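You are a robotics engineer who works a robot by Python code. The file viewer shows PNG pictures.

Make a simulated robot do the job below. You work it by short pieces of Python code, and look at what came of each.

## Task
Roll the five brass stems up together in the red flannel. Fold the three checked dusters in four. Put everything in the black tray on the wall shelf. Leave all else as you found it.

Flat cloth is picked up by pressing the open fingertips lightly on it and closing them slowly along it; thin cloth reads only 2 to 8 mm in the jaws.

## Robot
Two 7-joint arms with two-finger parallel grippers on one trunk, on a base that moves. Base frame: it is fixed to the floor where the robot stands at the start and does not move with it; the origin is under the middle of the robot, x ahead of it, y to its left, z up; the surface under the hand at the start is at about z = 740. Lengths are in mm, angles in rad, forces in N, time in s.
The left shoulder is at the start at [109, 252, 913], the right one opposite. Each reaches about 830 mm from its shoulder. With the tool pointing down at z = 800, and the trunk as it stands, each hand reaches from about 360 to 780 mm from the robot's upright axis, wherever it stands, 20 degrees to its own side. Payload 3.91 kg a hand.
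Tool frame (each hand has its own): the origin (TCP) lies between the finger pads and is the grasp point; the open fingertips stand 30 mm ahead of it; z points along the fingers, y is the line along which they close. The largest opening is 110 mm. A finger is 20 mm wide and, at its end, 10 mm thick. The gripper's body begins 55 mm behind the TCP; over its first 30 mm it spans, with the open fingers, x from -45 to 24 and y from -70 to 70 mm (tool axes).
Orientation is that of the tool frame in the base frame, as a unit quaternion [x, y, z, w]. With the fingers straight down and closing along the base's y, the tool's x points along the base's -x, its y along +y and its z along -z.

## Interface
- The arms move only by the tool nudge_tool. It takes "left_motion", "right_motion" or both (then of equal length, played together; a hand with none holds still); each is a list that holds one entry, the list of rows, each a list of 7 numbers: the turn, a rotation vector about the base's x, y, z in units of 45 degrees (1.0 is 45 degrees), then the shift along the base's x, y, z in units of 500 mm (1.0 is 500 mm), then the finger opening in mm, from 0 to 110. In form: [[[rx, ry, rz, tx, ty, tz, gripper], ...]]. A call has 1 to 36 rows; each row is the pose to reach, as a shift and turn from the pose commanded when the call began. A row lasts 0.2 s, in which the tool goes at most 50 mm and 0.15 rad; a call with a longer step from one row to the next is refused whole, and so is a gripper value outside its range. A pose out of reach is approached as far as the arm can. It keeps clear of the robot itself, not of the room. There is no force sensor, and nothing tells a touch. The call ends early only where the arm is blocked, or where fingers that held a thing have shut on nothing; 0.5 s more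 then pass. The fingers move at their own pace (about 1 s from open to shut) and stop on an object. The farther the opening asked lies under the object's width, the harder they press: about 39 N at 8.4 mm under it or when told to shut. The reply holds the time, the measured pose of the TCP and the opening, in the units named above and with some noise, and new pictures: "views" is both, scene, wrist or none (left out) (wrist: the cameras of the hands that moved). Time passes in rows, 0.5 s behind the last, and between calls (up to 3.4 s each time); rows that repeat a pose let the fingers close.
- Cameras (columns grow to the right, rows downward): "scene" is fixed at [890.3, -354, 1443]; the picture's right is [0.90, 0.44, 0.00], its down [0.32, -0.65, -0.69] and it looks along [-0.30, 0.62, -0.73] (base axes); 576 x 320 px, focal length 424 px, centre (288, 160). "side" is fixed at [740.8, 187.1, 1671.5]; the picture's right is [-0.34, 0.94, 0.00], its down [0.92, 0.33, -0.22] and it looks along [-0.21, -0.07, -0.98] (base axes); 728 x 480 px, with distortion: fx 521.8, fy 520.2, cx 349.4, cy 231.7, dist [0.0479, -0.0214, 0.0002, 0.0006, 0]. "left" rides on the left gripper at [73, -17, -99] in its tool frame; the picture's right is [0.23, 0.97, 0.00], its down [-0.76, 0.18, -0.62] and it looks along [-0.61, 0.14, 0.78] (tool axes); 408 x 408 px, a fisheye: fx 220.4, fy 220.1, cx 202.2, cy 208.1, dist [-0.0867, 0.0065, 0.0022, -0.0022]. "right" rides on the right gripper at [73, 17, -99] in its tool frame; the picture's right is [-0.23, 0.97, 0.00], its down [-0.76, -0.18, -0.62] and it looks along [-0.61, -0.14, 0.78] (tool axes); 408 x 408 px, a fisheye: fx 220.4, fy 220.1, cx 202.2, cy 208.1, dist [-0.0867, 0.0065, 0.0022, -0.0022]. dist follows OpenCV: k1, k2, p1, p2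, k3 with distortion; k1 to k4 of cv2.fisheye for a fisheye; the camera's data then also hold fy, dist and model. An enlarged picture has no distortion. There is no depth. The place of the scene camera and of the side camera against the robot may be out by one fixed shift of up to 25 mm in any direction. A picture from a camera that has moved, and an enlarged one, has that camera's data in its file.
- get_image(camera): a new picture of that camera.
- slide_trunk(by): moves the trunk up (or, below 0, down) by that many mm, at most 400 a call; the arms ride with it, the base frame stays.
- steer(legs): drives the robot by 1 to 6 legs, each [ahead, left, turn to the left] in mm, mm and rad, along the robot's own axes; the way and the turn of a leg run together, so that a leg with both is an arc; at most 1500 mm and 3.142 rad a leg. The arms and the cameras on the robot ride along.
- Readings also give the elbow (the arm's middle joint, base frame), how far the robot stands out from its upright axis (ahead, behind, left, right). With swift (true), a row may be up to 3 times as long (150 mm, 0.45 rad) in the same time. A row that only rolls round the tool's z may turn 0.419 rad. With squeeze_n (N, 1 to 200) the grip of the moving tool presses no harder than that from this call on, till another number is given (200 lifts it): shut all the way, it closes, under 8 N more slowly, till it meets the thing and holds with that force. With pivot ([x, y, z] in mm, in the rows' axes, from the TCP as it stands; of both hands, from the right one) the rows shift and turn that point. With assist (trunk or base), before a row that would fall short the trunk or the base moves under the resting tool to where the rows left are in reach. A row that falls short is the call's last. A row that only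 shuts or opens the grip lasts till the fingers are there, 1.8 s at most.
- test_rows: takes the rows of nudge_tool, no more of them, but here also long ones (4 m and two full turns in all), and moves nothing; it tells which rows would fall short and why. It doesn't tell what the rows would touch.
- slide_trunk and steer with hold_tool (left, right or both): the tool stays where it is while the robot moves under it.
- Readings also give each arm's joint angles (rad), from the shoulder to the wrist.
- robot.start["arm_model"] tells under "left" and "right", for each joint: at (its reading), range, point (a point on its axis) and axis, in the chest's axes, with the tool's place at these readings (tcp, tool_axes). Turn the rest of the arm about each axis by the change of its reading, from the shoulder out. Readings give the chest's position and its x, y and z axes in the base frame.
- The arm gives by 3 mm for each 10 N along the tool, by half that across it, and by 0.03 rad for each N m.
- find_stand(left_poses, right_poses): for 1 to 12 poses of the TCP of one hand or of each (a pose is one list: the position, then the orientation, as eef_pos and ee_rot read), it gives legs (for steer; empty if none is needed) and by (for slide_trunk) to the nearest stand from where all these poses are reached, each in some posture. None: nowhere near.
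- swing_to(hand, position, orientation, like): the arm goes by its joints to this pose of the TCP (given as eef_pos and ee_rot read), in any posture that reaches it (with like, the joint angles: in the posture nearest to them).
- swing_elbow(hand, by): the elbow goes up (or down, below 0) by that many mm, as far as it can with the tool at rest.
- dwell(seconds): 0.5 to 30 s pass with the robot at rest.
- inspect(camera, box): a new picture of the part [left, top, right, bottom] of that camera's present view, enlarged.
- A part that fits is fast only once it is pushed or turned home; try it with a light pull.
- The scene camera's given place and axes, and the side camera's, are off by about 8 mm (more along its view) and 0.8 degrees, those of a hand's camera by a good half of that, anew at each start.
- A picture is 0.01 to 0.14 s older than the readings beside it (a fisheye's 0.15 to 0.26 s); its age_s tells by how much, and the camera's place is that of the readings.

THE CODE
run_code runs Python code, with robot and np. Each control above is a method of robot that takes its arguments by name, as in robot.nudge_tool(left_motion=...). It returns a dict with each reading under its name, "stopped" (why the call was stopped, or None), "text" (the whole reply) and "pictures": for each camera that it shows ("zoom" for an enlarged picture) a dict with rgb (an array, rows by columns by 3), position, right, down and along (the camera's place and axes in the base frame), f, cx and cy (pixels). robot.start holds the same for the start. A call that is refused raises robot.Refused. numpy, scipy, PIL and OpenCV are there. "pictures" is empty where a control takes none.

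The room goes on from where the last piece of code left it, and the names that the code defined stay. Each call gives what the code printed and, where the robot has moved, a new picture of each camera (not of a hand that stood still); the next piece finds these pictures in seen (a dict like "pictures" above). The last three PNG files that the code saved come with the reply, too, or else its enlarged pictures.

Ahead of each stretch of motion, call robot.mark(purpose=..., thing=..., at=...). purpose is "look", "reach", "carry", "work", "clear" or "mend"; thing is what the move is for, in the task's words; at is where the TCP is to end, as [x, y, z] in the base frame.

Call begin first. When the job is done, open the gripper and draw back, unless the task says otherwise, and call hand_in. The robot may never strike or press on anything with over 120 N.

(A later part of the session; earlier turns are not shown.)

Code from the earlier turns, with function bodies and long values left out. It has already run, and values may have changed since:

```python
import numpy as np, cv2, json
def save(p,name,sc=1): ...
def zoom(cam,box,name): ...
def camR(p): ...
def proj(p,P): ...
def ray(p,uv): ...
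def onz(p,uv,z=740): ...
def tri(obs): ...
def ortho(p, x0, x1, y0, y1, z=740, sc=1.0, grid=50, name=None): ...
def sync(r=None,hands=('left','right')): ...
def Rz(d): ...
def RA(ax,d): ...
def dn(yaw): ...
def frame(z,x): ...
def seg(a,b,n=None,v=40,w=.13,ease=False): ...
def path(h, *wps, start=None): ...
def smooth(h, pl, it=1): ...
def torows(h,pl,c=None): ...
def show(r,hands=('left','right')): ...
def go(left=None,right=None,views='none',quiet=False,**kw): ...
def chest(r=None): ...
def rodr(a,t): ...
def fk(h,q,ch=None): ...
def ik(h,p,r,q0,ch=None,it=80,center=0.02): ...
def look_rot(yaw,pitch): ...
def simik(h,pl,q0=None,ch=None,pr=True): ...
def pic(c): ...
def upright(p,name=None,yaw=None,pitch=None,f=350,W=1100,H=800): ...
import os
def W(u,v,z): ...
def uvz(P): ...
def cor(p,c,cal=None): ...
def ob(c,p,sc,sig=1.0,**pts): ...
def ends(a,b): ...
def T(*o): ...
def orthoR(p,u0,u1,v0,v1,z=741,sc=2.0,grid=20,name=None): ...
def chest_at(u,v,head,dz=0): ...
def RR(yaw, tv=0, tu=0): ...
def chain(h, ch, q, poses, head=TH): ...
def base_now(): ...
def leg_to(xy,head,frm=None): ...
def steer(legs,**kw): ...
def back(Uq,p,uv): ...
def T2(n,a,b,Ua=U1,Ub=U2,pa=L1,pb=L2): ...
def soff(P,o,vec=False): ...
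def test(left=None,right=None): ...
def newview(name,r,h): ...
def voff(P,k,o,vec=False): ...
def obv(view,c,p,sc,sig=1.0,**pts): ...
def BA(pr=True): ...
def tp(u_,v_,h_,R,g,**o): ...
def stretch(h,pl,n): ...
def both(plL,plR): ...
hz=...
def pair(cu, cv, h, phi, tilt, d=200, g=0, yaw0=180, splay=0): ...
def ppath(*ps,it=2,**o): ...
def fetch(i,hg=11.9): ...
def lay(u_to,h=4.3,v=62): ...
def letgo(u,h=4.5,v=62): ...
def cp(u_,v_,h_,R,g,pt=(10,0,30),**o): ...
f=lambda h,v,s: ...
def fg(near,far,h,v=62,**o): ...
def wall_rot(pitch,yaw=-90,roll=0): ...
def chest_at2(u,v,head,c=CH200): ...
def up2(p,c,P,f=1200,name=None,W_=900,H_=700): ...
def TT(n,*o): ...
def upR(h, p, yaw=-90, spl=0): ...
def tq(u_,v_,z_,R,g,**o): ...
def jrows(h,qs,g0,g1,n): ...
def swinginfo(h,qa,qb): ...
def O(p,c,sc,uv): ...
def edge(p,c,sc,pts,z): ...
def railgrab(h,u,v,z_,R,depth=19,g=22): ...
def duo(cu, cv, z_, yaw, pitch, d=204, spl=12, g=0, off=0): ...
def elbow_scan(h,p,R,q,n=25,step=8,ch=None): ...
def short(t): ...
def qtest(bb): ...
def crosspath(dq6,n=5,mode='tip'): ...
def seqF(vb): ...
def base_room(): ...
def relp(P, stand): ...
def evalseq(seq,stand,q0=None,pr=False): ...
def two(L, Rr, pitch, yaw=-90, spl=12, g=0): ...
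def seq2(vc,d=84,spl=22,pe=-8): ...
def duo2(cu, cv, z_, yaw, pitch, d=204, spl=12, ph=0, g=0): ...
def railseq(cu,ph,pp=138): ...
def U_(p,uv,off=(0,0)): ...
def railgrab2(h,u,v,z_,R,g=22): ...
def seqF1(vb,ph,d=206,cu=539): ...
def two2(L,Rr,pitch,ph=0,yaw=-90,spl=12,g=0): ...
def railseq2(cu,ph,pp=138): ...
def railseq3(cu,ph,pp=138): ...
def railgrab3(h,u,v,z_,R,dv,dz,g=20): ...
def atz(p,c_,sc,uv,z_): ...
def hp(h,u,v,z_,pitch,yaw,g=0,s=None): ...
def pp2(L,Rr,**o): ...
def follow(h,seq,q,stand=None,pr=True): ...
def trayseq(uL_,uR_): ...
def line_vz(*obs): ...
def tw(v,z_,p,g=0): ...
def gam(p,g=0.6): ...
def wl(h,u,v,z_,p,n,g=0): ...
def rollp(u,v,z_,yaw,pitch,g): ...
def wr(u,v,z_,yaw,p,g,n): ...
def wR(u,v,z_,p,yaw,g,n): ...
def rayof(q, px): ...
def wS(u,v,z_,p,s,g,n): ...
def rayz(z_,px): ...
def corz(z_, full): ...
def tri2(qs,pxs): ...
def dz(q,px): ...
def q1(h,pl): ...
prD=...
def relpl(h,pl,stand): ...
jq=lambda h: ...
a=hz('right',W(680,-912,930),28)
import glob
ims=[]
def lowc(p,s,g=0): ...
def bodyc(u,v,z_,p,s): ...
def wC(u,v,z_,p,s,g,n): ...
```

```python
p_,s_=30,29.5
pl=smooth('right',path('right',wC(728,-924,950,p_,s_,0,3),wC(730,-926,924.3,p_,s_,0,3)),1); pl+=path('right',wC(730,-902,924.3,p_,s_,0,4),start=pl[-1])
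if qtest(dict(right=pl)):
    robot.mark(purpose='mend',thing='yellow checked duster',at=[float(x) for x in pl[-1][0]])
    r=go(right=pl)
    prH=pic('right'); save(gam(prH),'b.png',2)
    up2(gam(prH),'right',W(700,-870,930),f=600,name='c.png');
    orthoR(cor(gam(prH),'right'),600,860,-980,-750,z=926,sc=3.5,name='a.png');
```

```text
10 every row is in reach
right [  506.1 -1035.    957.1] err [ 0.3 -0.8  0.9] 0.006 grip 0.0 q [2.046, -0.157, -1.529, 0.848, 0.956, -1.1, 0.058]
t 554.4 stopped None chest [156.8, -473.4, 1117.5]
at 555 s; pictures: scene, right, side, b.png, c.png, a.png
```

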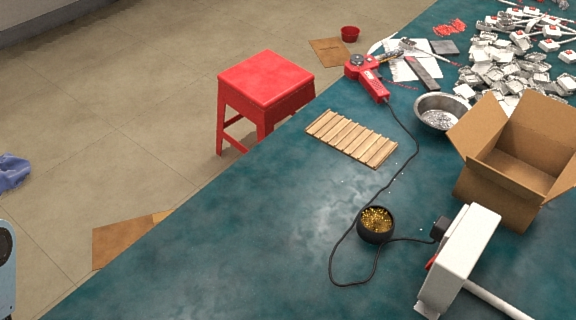

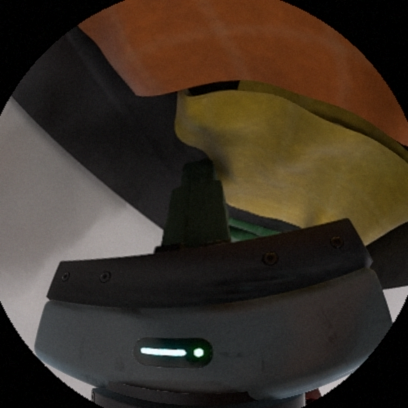

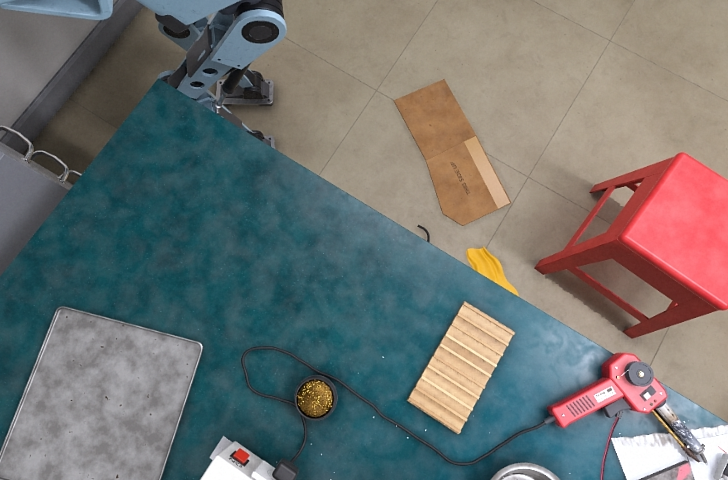

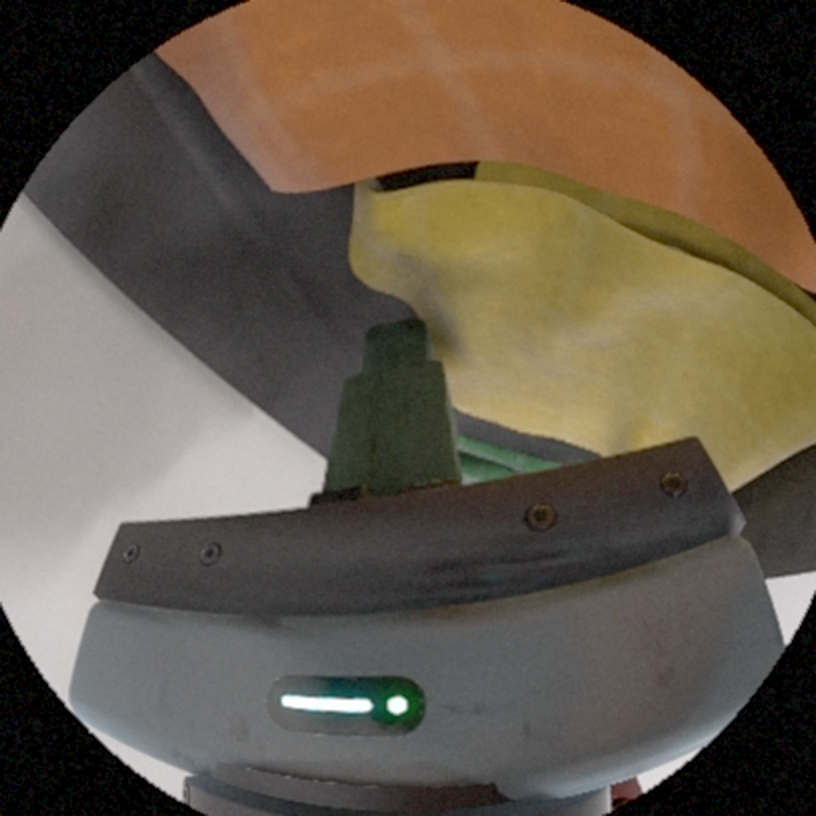

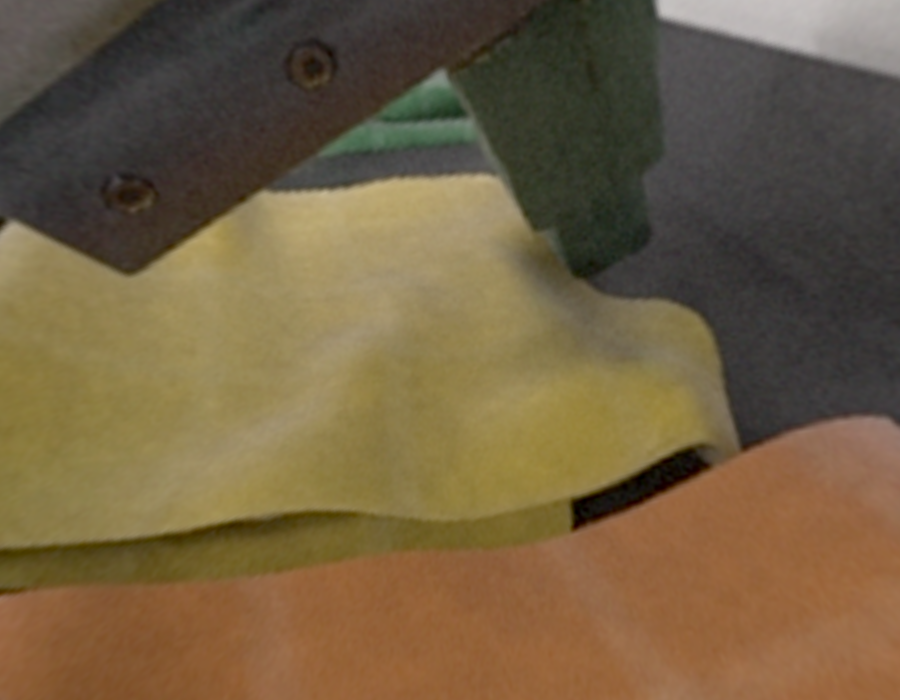

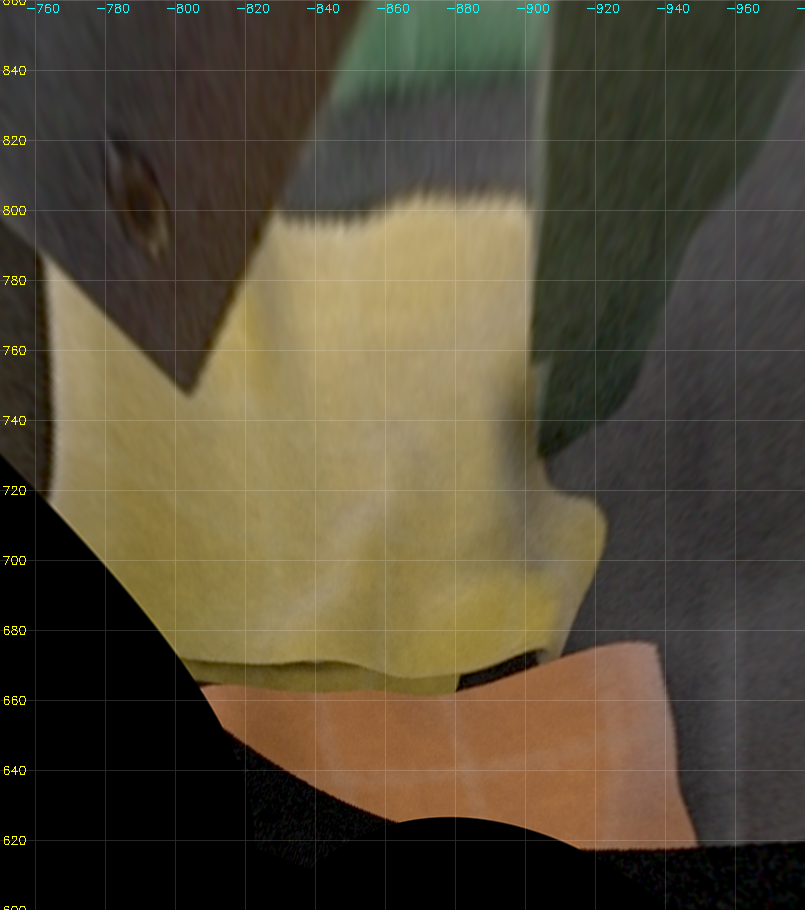

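```python
pl=path('right',wC(727,-881,924.6,25,28,0,4))
print(bodyc(*(np.array([727,-881,924.6])-lowc(25,28)),25,28))
if qtest(dict(right=pl)):
    robot.mark(purpose='mend',thing='yellow checked duster',at=[float(x) for x in pl[-1][0]])
    r=go(right=pl)
    prH=pic('right'); save(gam(prH),'b.png',2)
    up2(gam(prH),'right',W(700,-850,930),f=550,name='c.png');
    orthoR(cor(gam(prH),'right'),600,860,-980,-750,z=926,sc=3.5,name='a.png');
```

```text
('minv', np.float64(-925.0), 'low', array([ 675., -798.,  961.]))
4 every row is in reach
right [  508.3 -1016.7   957.7] err [ 0.5 -0.8  0.6] 0.004 grip 0.0 q [2.044, -0.169, -1.484, 0.848, 1.018, -1.157, 0.056]
t 557.3 stopped None chest [156.8, -473.4, 1117.5]
at 557 s; pictures: scene, right, side, b.png, c.png, a.png
```

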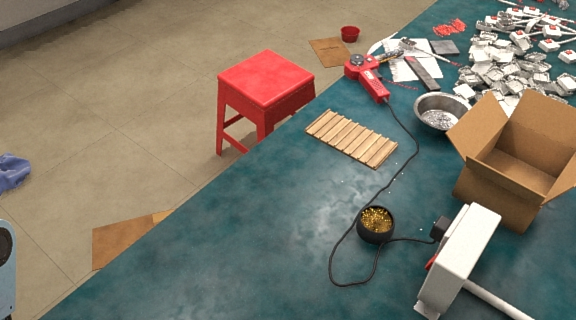

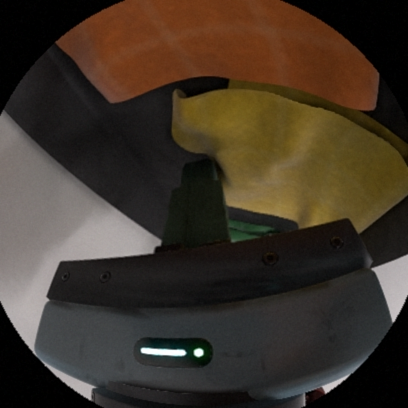

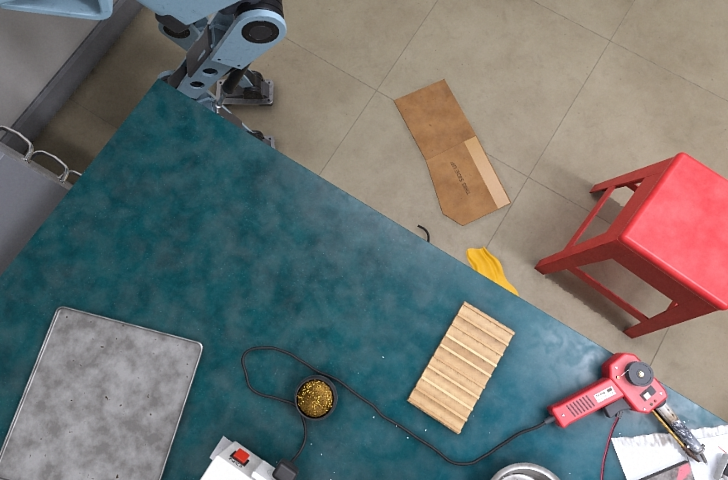

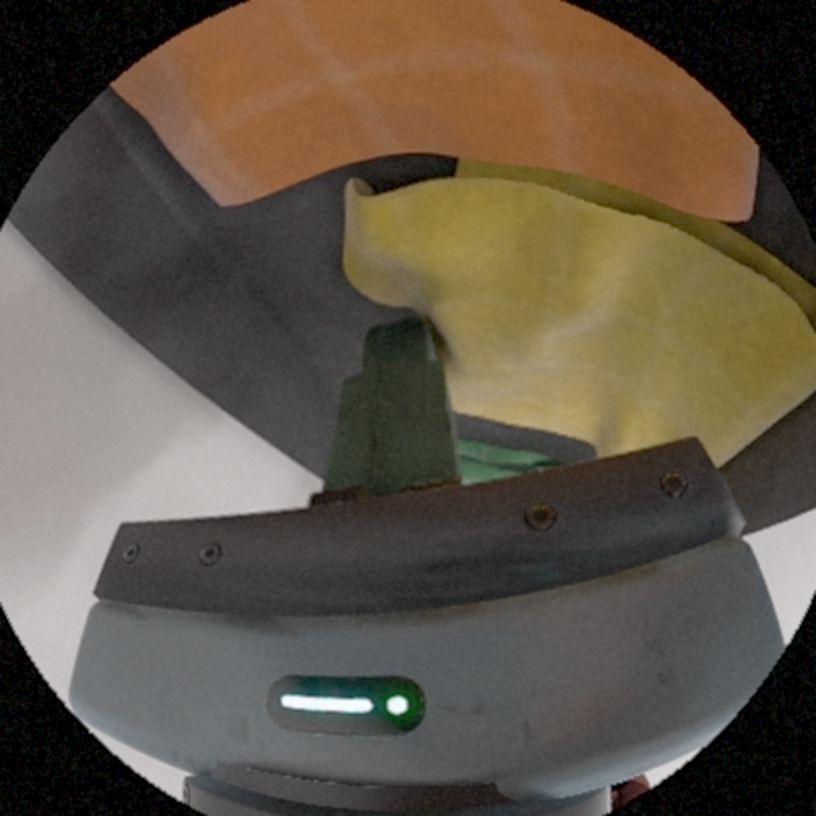

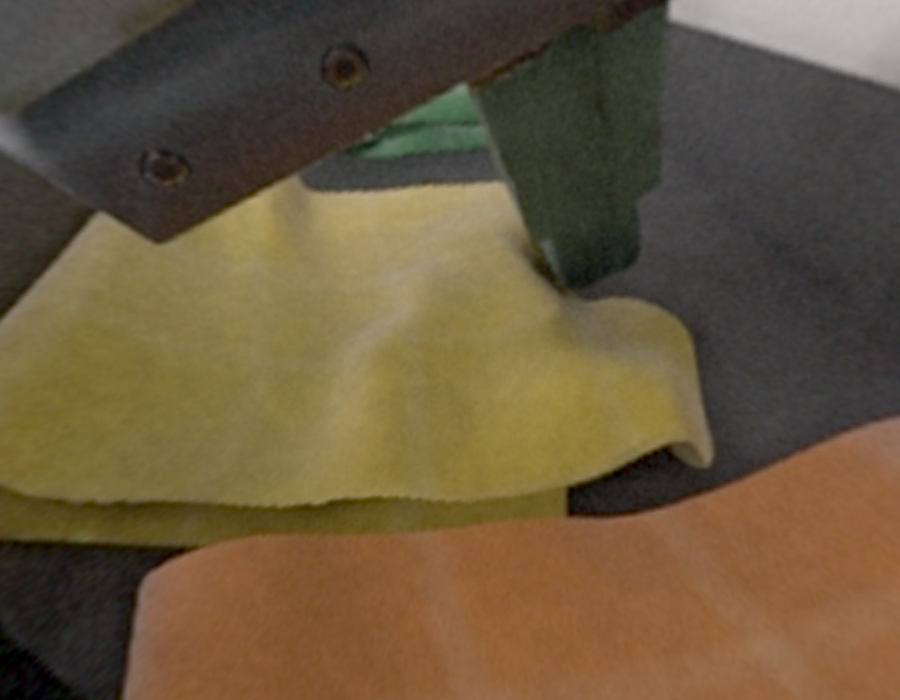

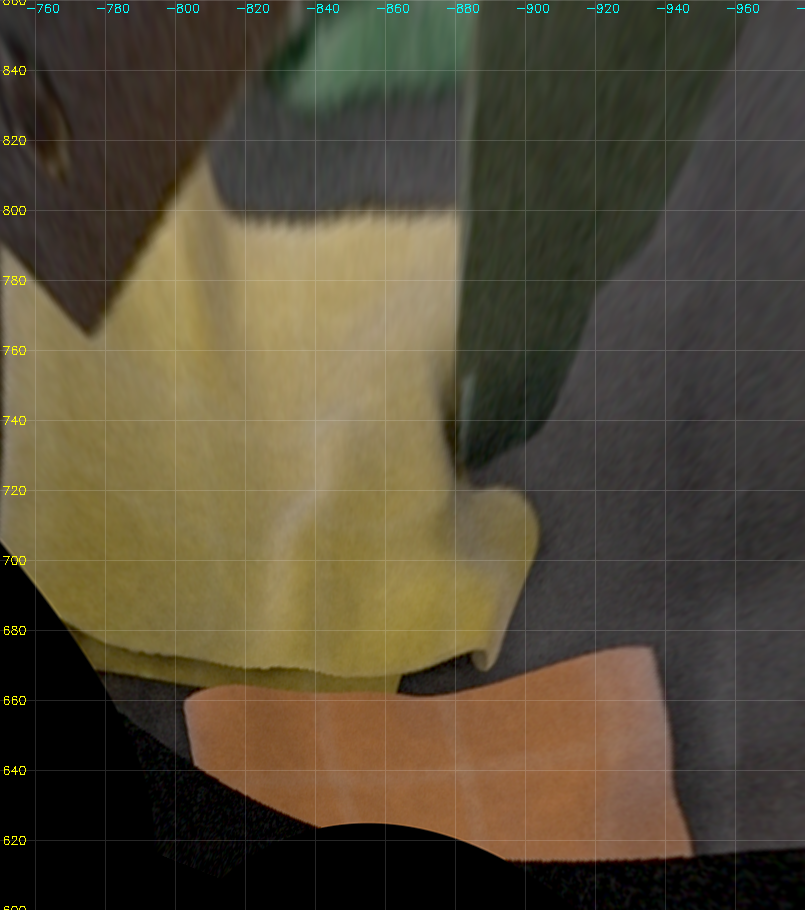

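```python
pl=smooth('right',path('right',wC(724,-880,938,24,28,0,2),wC(720,-858,936,20,28,0,2),wC(720,-856,926,18,28,0,2)),1)
pl+=path('right',wC(722,-905,926,24,28,0,6),start=pl[-1])
print(bodyc(*(np.array([720,-856,926])-lowc(18,28)),18,28),bodyc(*(np.array([720,-858,936])-lowc(20,28)),20,28))
qtest(dict(right=pl))
pl2=pic('left'); save(gam(pl2),'b.png',2)
a=hz('left',W(790,-830,930),45); save(gam(a),'c.png',2)
```

```text
('minv', np.float64(-911.0), 'low', array([ 668., -778.,  973.])) ('minv', np.float64(-910.0), 'low', array([ 668., -778.,  980.]))
12 every row is in reach
at 557 s; pictures: scene, side, b.png, c.png
```

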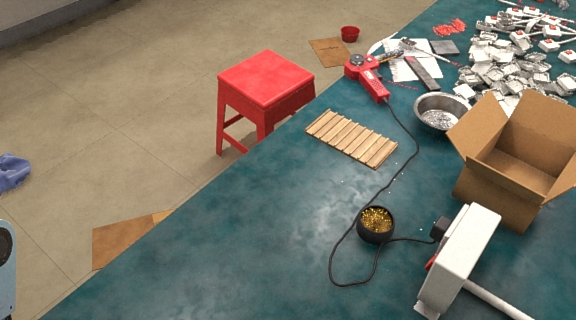

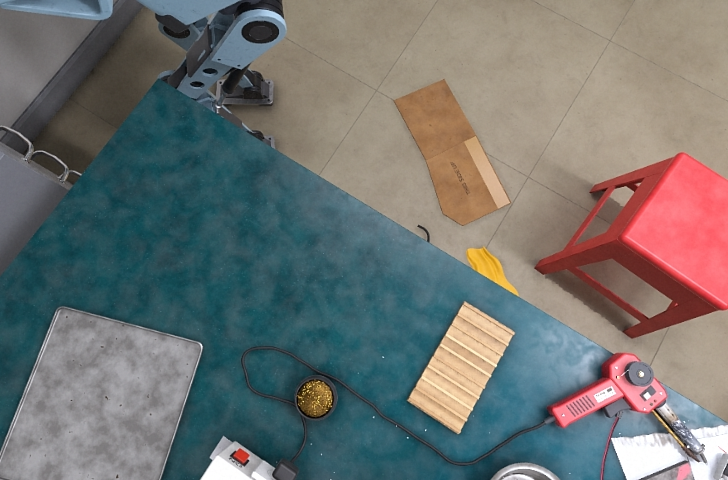

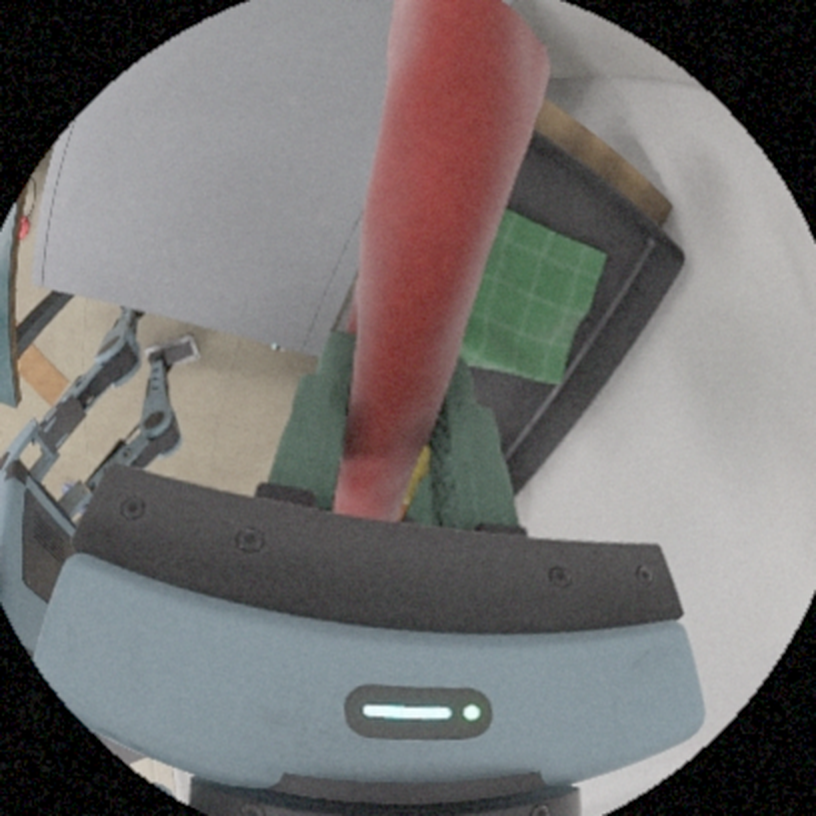

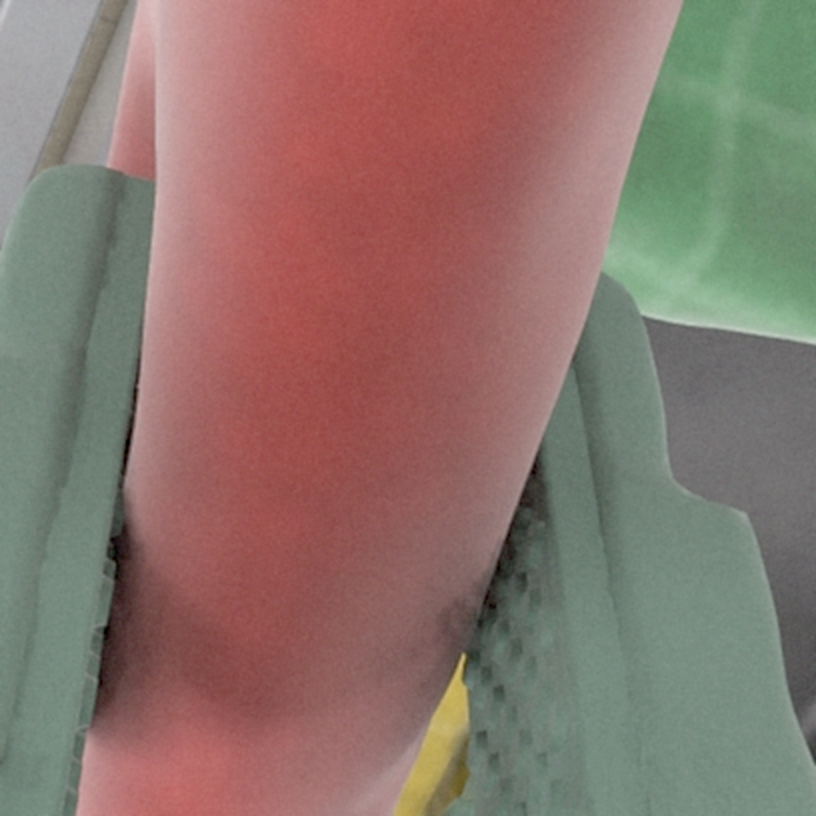

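```python
pl=smooth('right',path('right',wC(724,-880,938,24,28,0,2),wC(720,-860,936,20,28,0,2),wC(720,-857,926,18,28,0,2)),1)
pl+=path('right',wC(723,-908,926,24,28,0,6),start=pl[-1])
pl+=smooth('right',path('right',wC(722,-906,945,23,28,12,2),wS(715,-850,990,12,28,60,4),start=pl[-1]),0)
if qtest(dict(right=pl)):
    robot.mark(purpose='mend',thing='yellow checked duster',at=[float(x) for x in pl[-1][0]])
    r=go(right=pl)
    prI=pic('right'); save(gam(prI),'b.png',2)
    a=hz('right',W(720,-860,930),90); zI=a
    up2(gam(zI),'right',W(720,-865,930),f=900,name='c.png');
    orthoR(cor(gam(prI),'right'),600,860,-980,-750,z=926,sc=3.5,name='a.png');
```

```text
18 every row is in reach
right [ 495.3 -980.4 1015.5] err [ 0.6 -0.7 -0.4] 0.005 grip 59.7 q [2.096, -0.101, -1.337, 0.972, 1.197, -1.307, 0.077]
t 561.2 stopped None chest [156.7, -473.4, 1118.5]
at 563 s; pictures: scene, right, side, b.png, c.png, a.png
```

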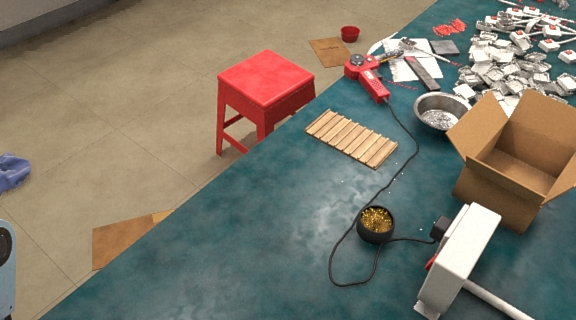

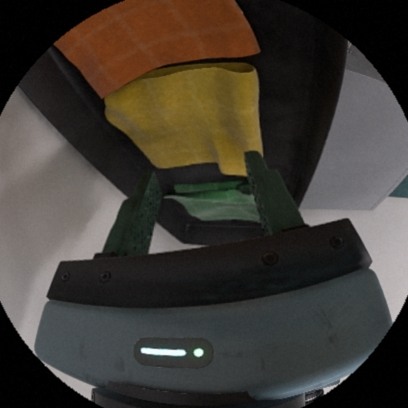

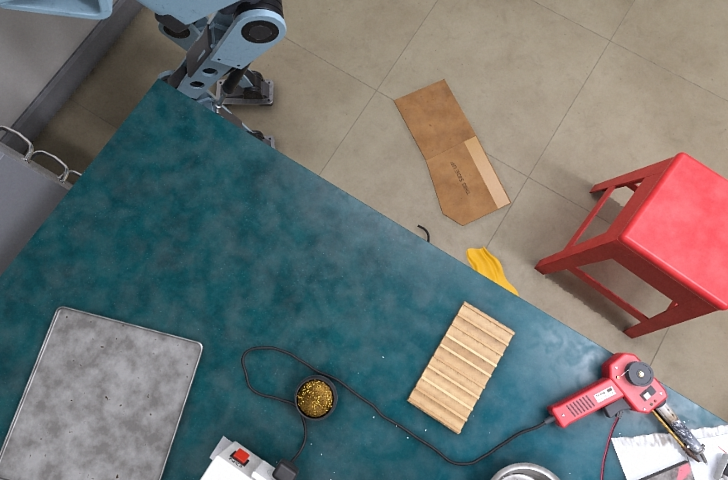

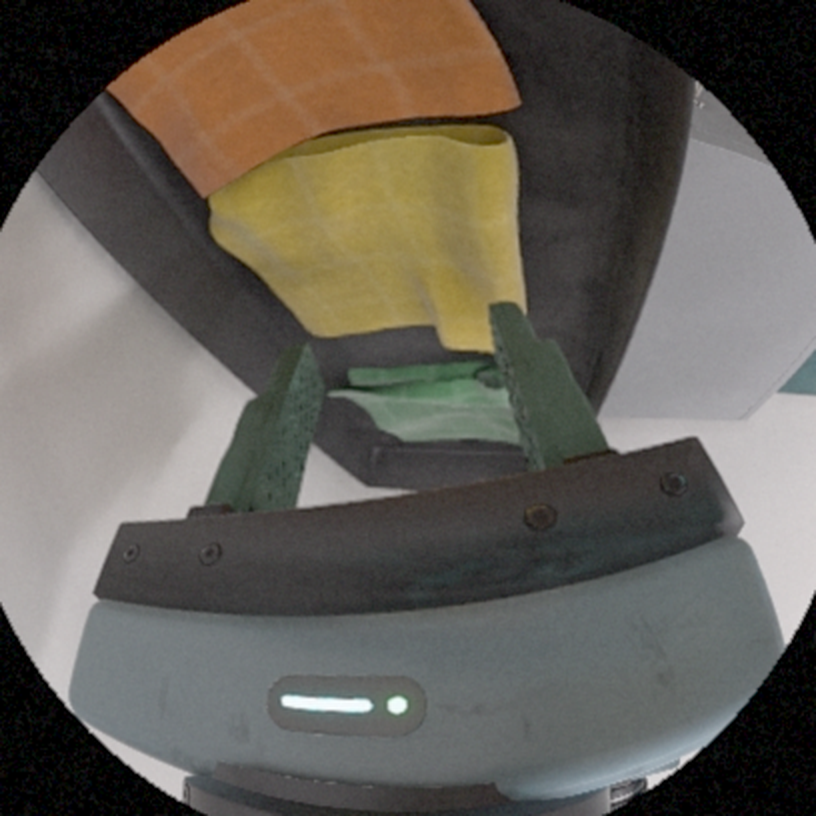

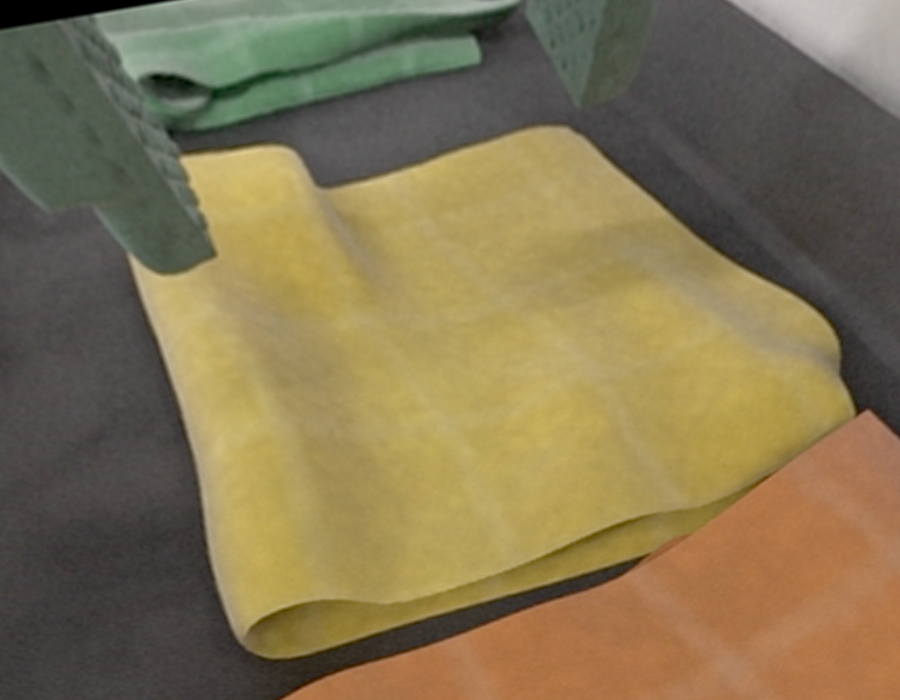

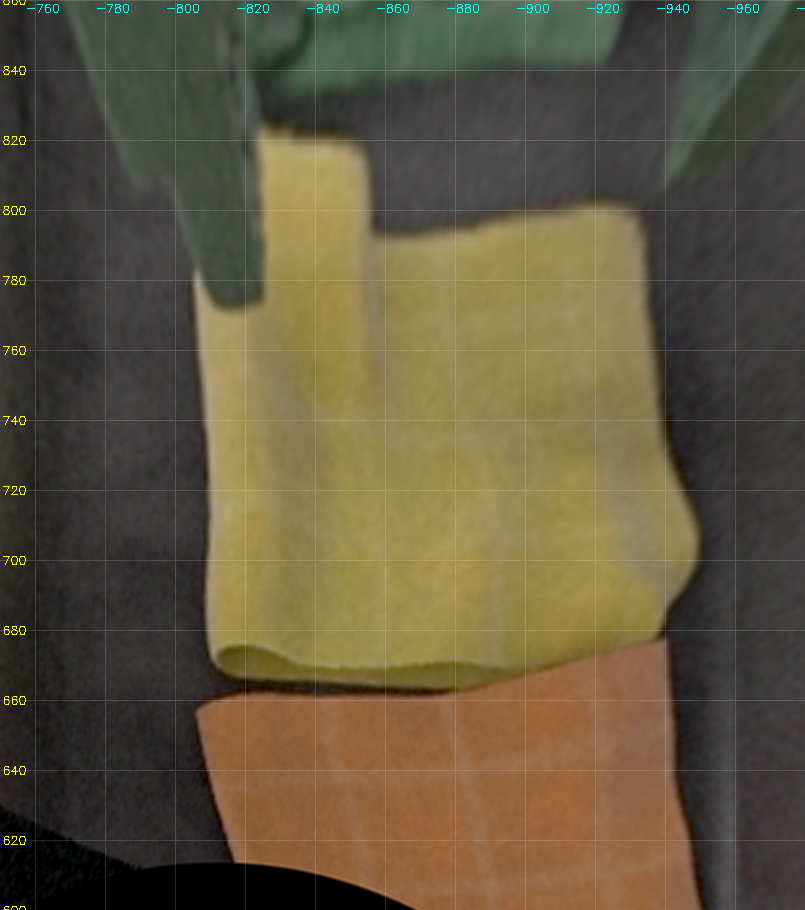

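```python
plA=smooth('right',path('right',wC(726,-852,950,12,29,10,3),wC(729,-854,926.3,12,29,0,3)),1)
plA+=path('right',wC(736,-826,926.3,10,30,0,4),start=plA[-1])
plB=path('right',wC(732,-827,950,10,28,0,2),wC(660,-848,965,10,18,0,3),wC(592,-864,950,10,10,0,3),wC(589,-865,926.3,10,10,0,3),start=plA[-1])
plB2=path('right',wC(588,-830,926.3,8,10,0,5),start=plB[-1])
print(q1('right',plA+plB+plB2))
follow('right',[{'right':tuple(p)} for p in (plA+plB+plB2)[2::3]],jq('right'))
print(bodyc(*(np.array([736,-826,926.3])-lowc(10,30)),10,30),bodyc(*(np.array([588,-830,926.3])-lowc(8,10)),8,10))
orthoR(cor(gam(prD),'right'),500,760,-990,-750,z=928,sc=3,name='a.png');
```

```text
ok
   right [(0, 0.25, [321, -804, 1106]), (0, 0.23, [324, -800, 1094]), (0, 0.22, [327, -797, 1092]), (0, 0.2, [332, -791, 1107]), (0, 0.35, [298, -829, 1122]), (0, 0.43, [259, -861, 1122]), (0, 0.47, [255, -864, 1111]), (0, 0.47, [256, -864, 1113])] [ 2.1  0.1 -1.5  1.3  1.4 -1.5  0.2]
('minv', np.float64(-893.0), 'low', array([ 681., -755.,  981.])) ('minv', np.float64(-898.0), 'low', array([ 559., -759.,  998.]))
at 563 s; pictures: scene, side, a.png
```

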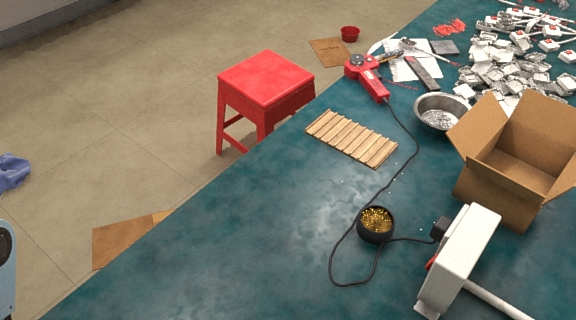

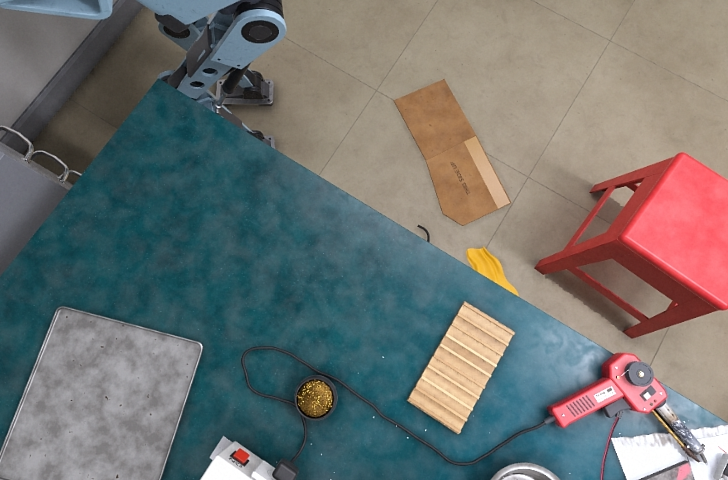

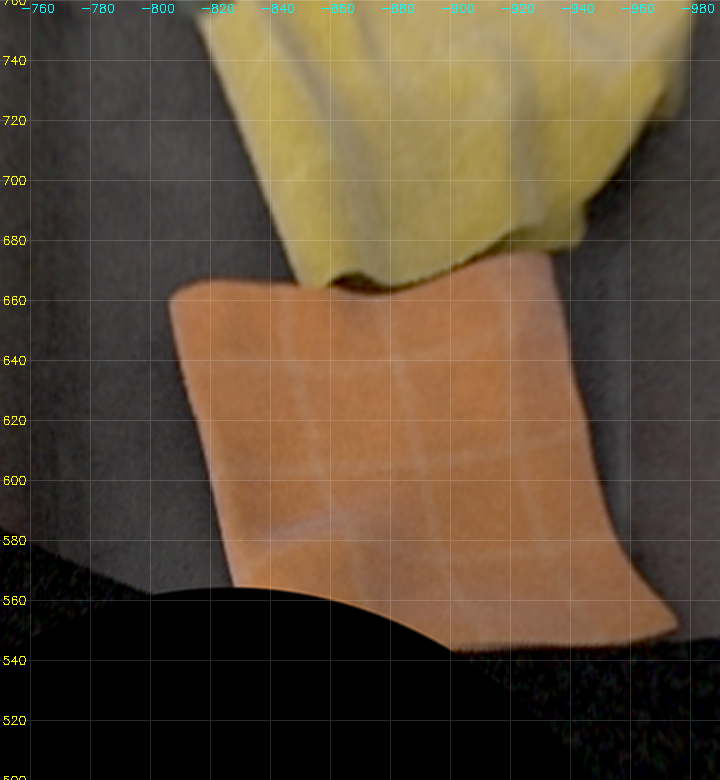

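```python
robot.mark(purpose='mend',thing='yellow checked duster',at=[float(x) for x in plA[-1][0]])
go(right=plA,quiet=True)
pl=smooth('right',path('right',wC(733,-827,948,10,28,0,2),wC(665,-846,972,10,19,0,3),wC(600,-862,975,10,11,0,3)),1)
robot.mark(purpose='mend',thing='orange checked duster',at=[float(x) for x in pl[-1][0]])
r=go(right=pl)
prJ=pic('right'); save(gam(prJ),'b.png',2)
orthoR(cor(gam(prJ),'right'),520,860,-980,-750,z=928,sc=3,name='a.png');
```

```text
right [ 395.5 -979.6 1007. ] err [ 0.1 -0.2 -0.6] 0.003 grip 0.0 q [2.128, 0.073, -1.37, 1.183, 1.332, -1.613, 0.127]
t 567.8 stopped None chest [156.9, -473.7, 1116.6]
at 568 s; pictures: scene, right, side, b.png, a.png
```

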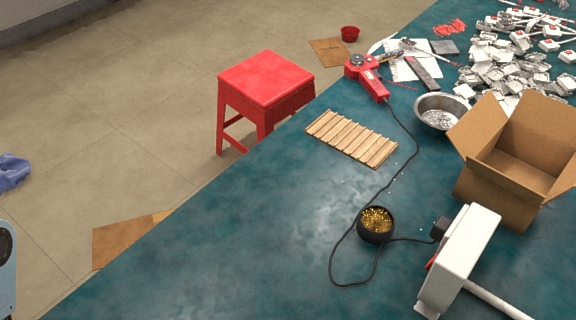

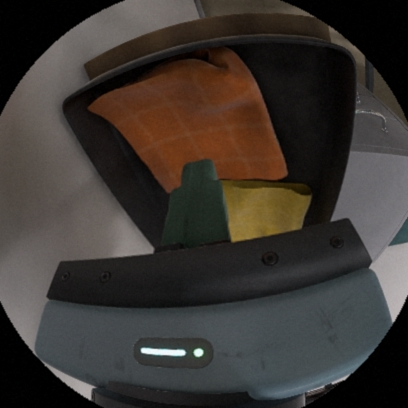

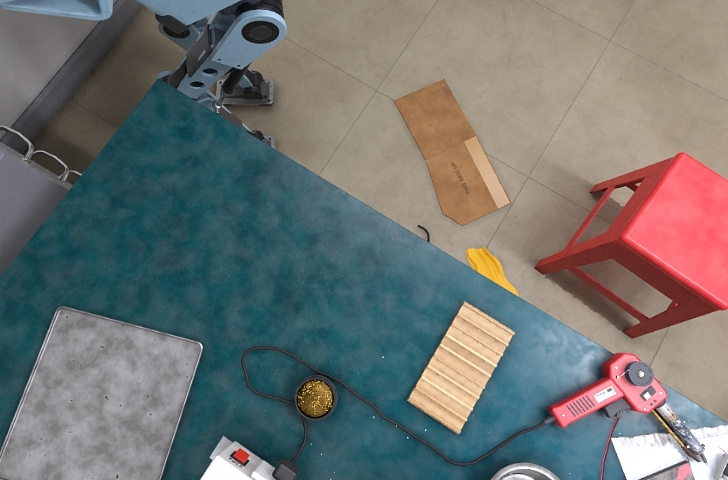

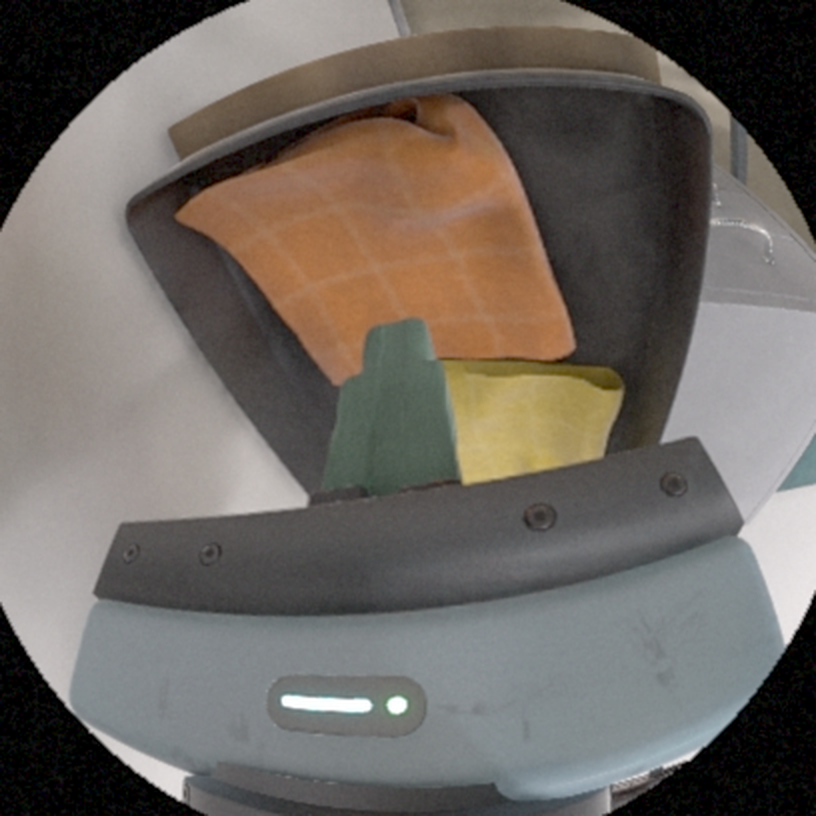

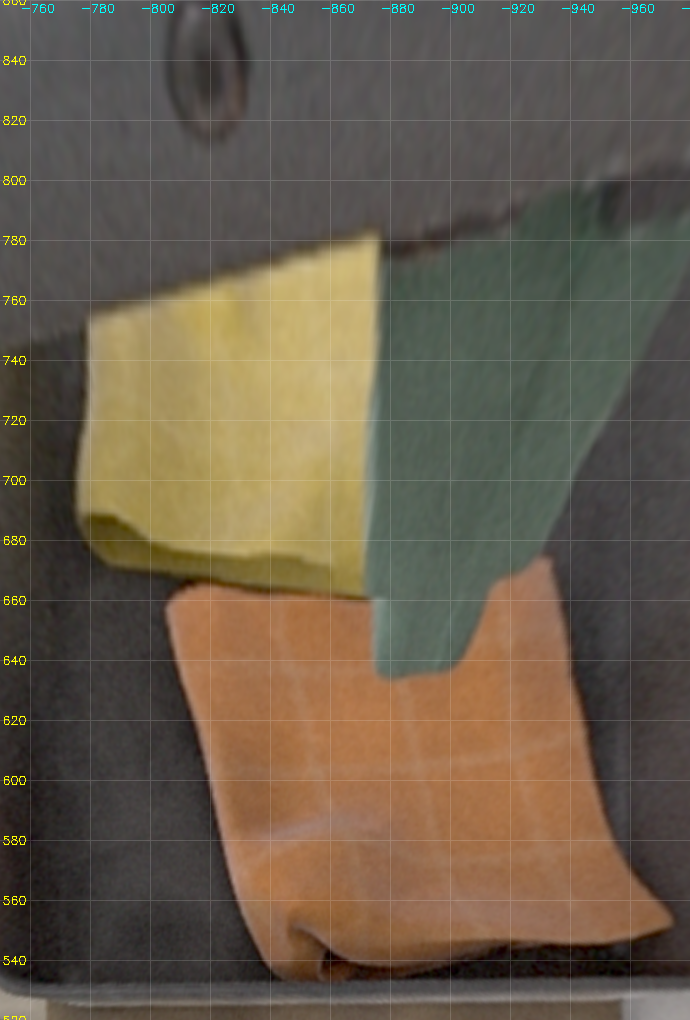

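```python
pl=smooth('right',path('right',wC(590,-866,945,10,10,0,2),wC(589,-866,926.3,10,10,0,2)),1)
pl+=path('right',wC(589,-830,926.3,8,10,0,5),start=pl[-1])
robot.mark(purpose='mend',thing='orange checked duster',at=[float(x) for x in pl[-1][0]])
go(right=pl)
pl=smooth('right',path('right',wC(588,-829,955,9,10,10,2),wS(575,-812,1025,18,14,80,4)),1)
robot.mark(purpose='clear',thing='orange checked duster',at=[float(x) for x in pl[-1][0]])
r=go(right=pl)
prK=pic('right'); save(gam(prK),'b.png',2)
orthoR(cor(gam(prK),'right'),520,860,-980,-750,z=928,sc=3,name='a.png');
a=hz('right',W(640,-850,930),95); zK=a; up2(gam(zK),'right',W(640,-850,930),f=850,name='c.png'); print(uvz(r['right_elbow']).round())
```

```text
right [ 392.3 -947.4  959.6] err [ 0.2 -0.4  0.9] 0.001 grip 0.0 q [2.035, 0.096, -1.382, 1.312, 1.3, -1.604, 0.236]
t 570.9 stopped None chest [156.9, -473.6, 1116.7]
right [ 374.4 -909.8 1052.2] err [ 0.3 -0.3 -0.5] 0.002 grip 80.4 q [2.19, 0.136, -1.344, 1.562, 1.286, -1.728, 0.393]
t 572.8 stopped None chest [157.0, -473.5, 1117.4]
[ 248. -866. 1151.]
at 575 s; pictures: scene, right, side, b.png, a.png, c.png
```

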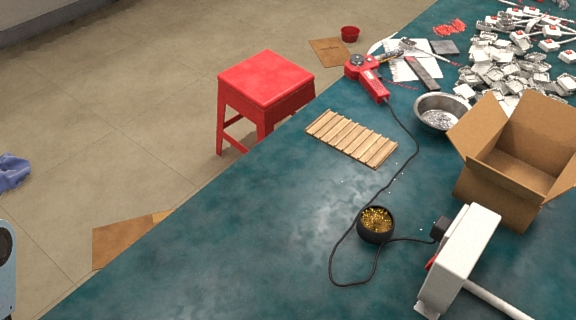

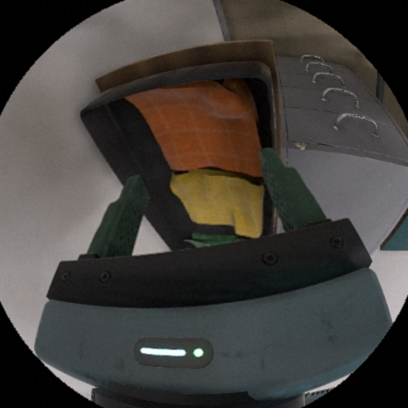

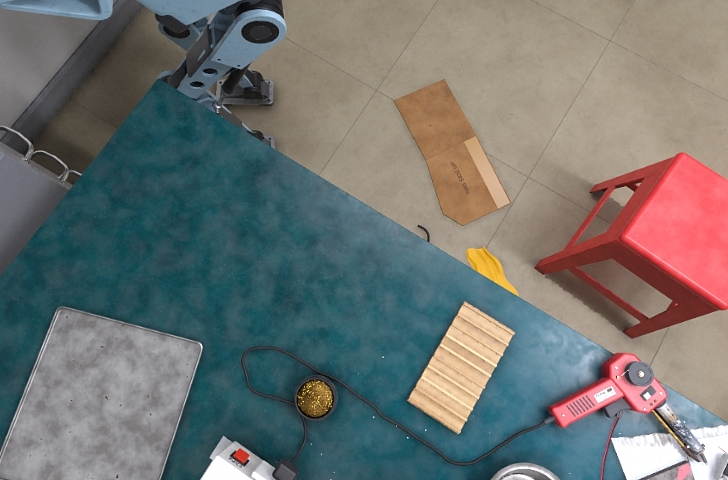

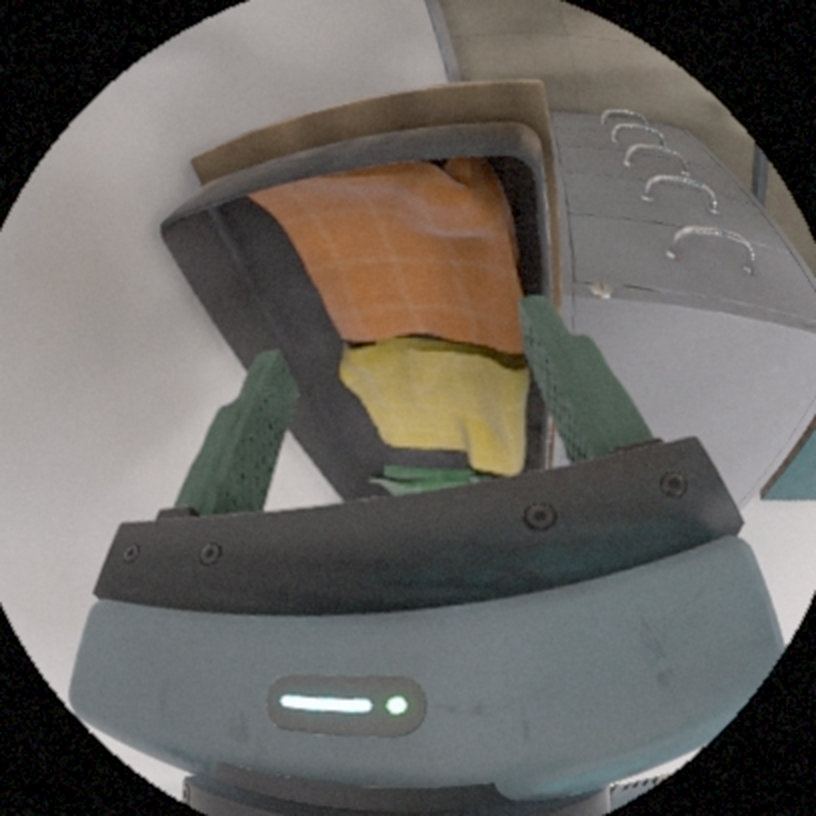

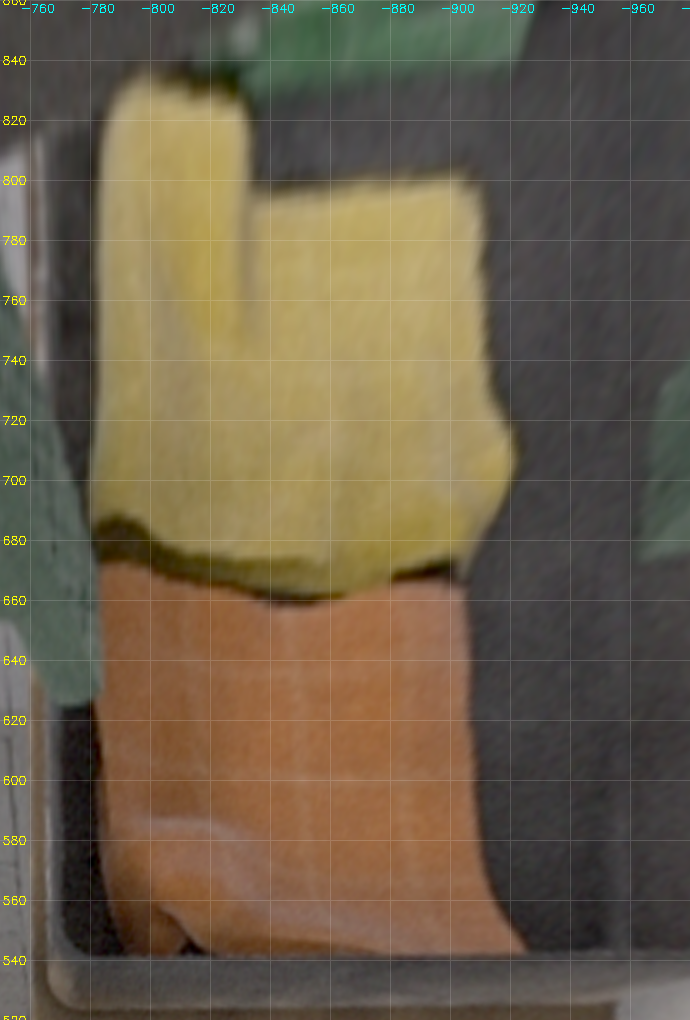

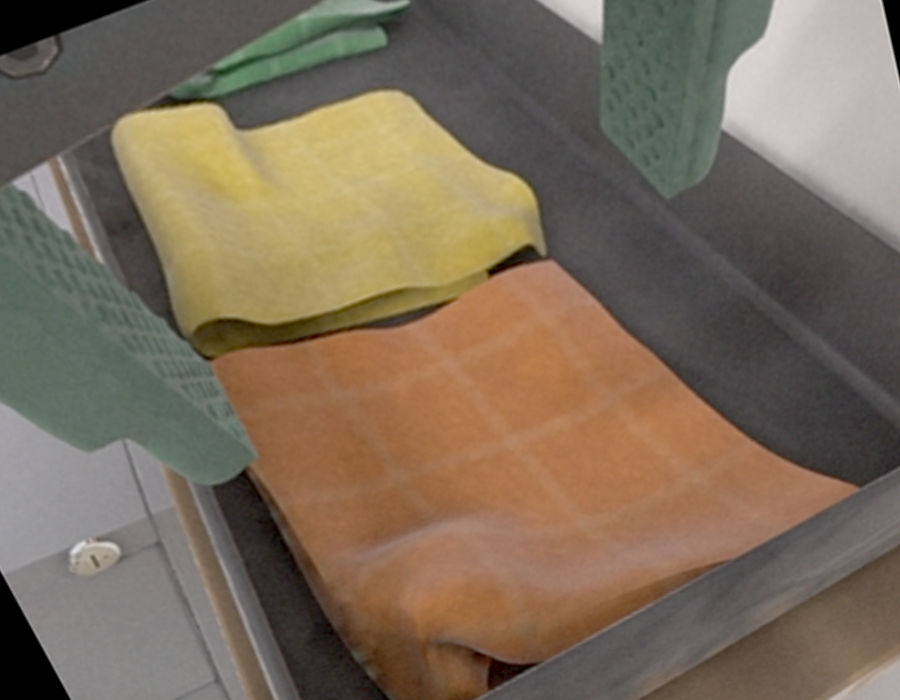

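```python
plR=smooth('right',path('right',wS(510,-780,1050,22,18,110,3),wS(462,-765,1056,26,20,110,3)),2)
plL=smooth('left',path('left',wr(815,-795,1075,-86,14,12,4),wr(715,-872,1035,-90,20,12,4),wr(682,-912,992,-90,23,12,4)),3)
plR2=plR+[plR[-1]]*(len(plL)-len(plR))
ext=path('left',wr(682,-931,972,-90,24,12,2),wr(682,-931,942,-90,24,12,3),start=plL[-1])
ok=qtest(dict(left=plL+ext,right=plR2+[plR[-1]]*len(ext)))
follow('right',[{'right':tuple(p)} for p in plR[1::2]],jq('right'))
if ok:
    robot.mark(purpose='carry',thing='red flannel roll with the five brass stems',at=[float(x) for x in plL[-1][0]])
    r=go(left=plL,right=plR2)
    pr2=pic('right'); pl2=pic('left')
    save(gam(pl2),'b.png',2)
    a=hz('right',W(590,-900,960),55); zR=a; up2(gam(a),'right',W(590,-900,960),f=1600,name='c.png'); print(uvz(r['right_elbow']).round())
```

```text
17 every row is in reach
   right [(0, 0.27, [216, -881, 1171]), (0, 0.28, [190, -888, 1192]), (0, 0.28, [169, -890, 1209])] [ 2.4  0.4 -1.4  2.1  1.4 -1.7  0.7]
left [  464.4 -1031.   1018.1] err [ 0.6 -1.2 -1.5] 0.006 grip 25.8 q [2.164, 0.257, -1.433, 1.07, 1.496, -1.354, -1.381]
right [ 272.8 -835.5 1080.9] err [ 0.5 -1.  -0.4] 0.002 grip 110.1 q [2.4, 0.377, -1.419, 2.145, 1.407, -1.707, 0.724]
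t 581.4 stopped None chest [157.0, -473.9, 1117.2]
[ 167. -890. 1212.]
at 583 s; pictures: scene, right, left, side, b.png, c.png
```

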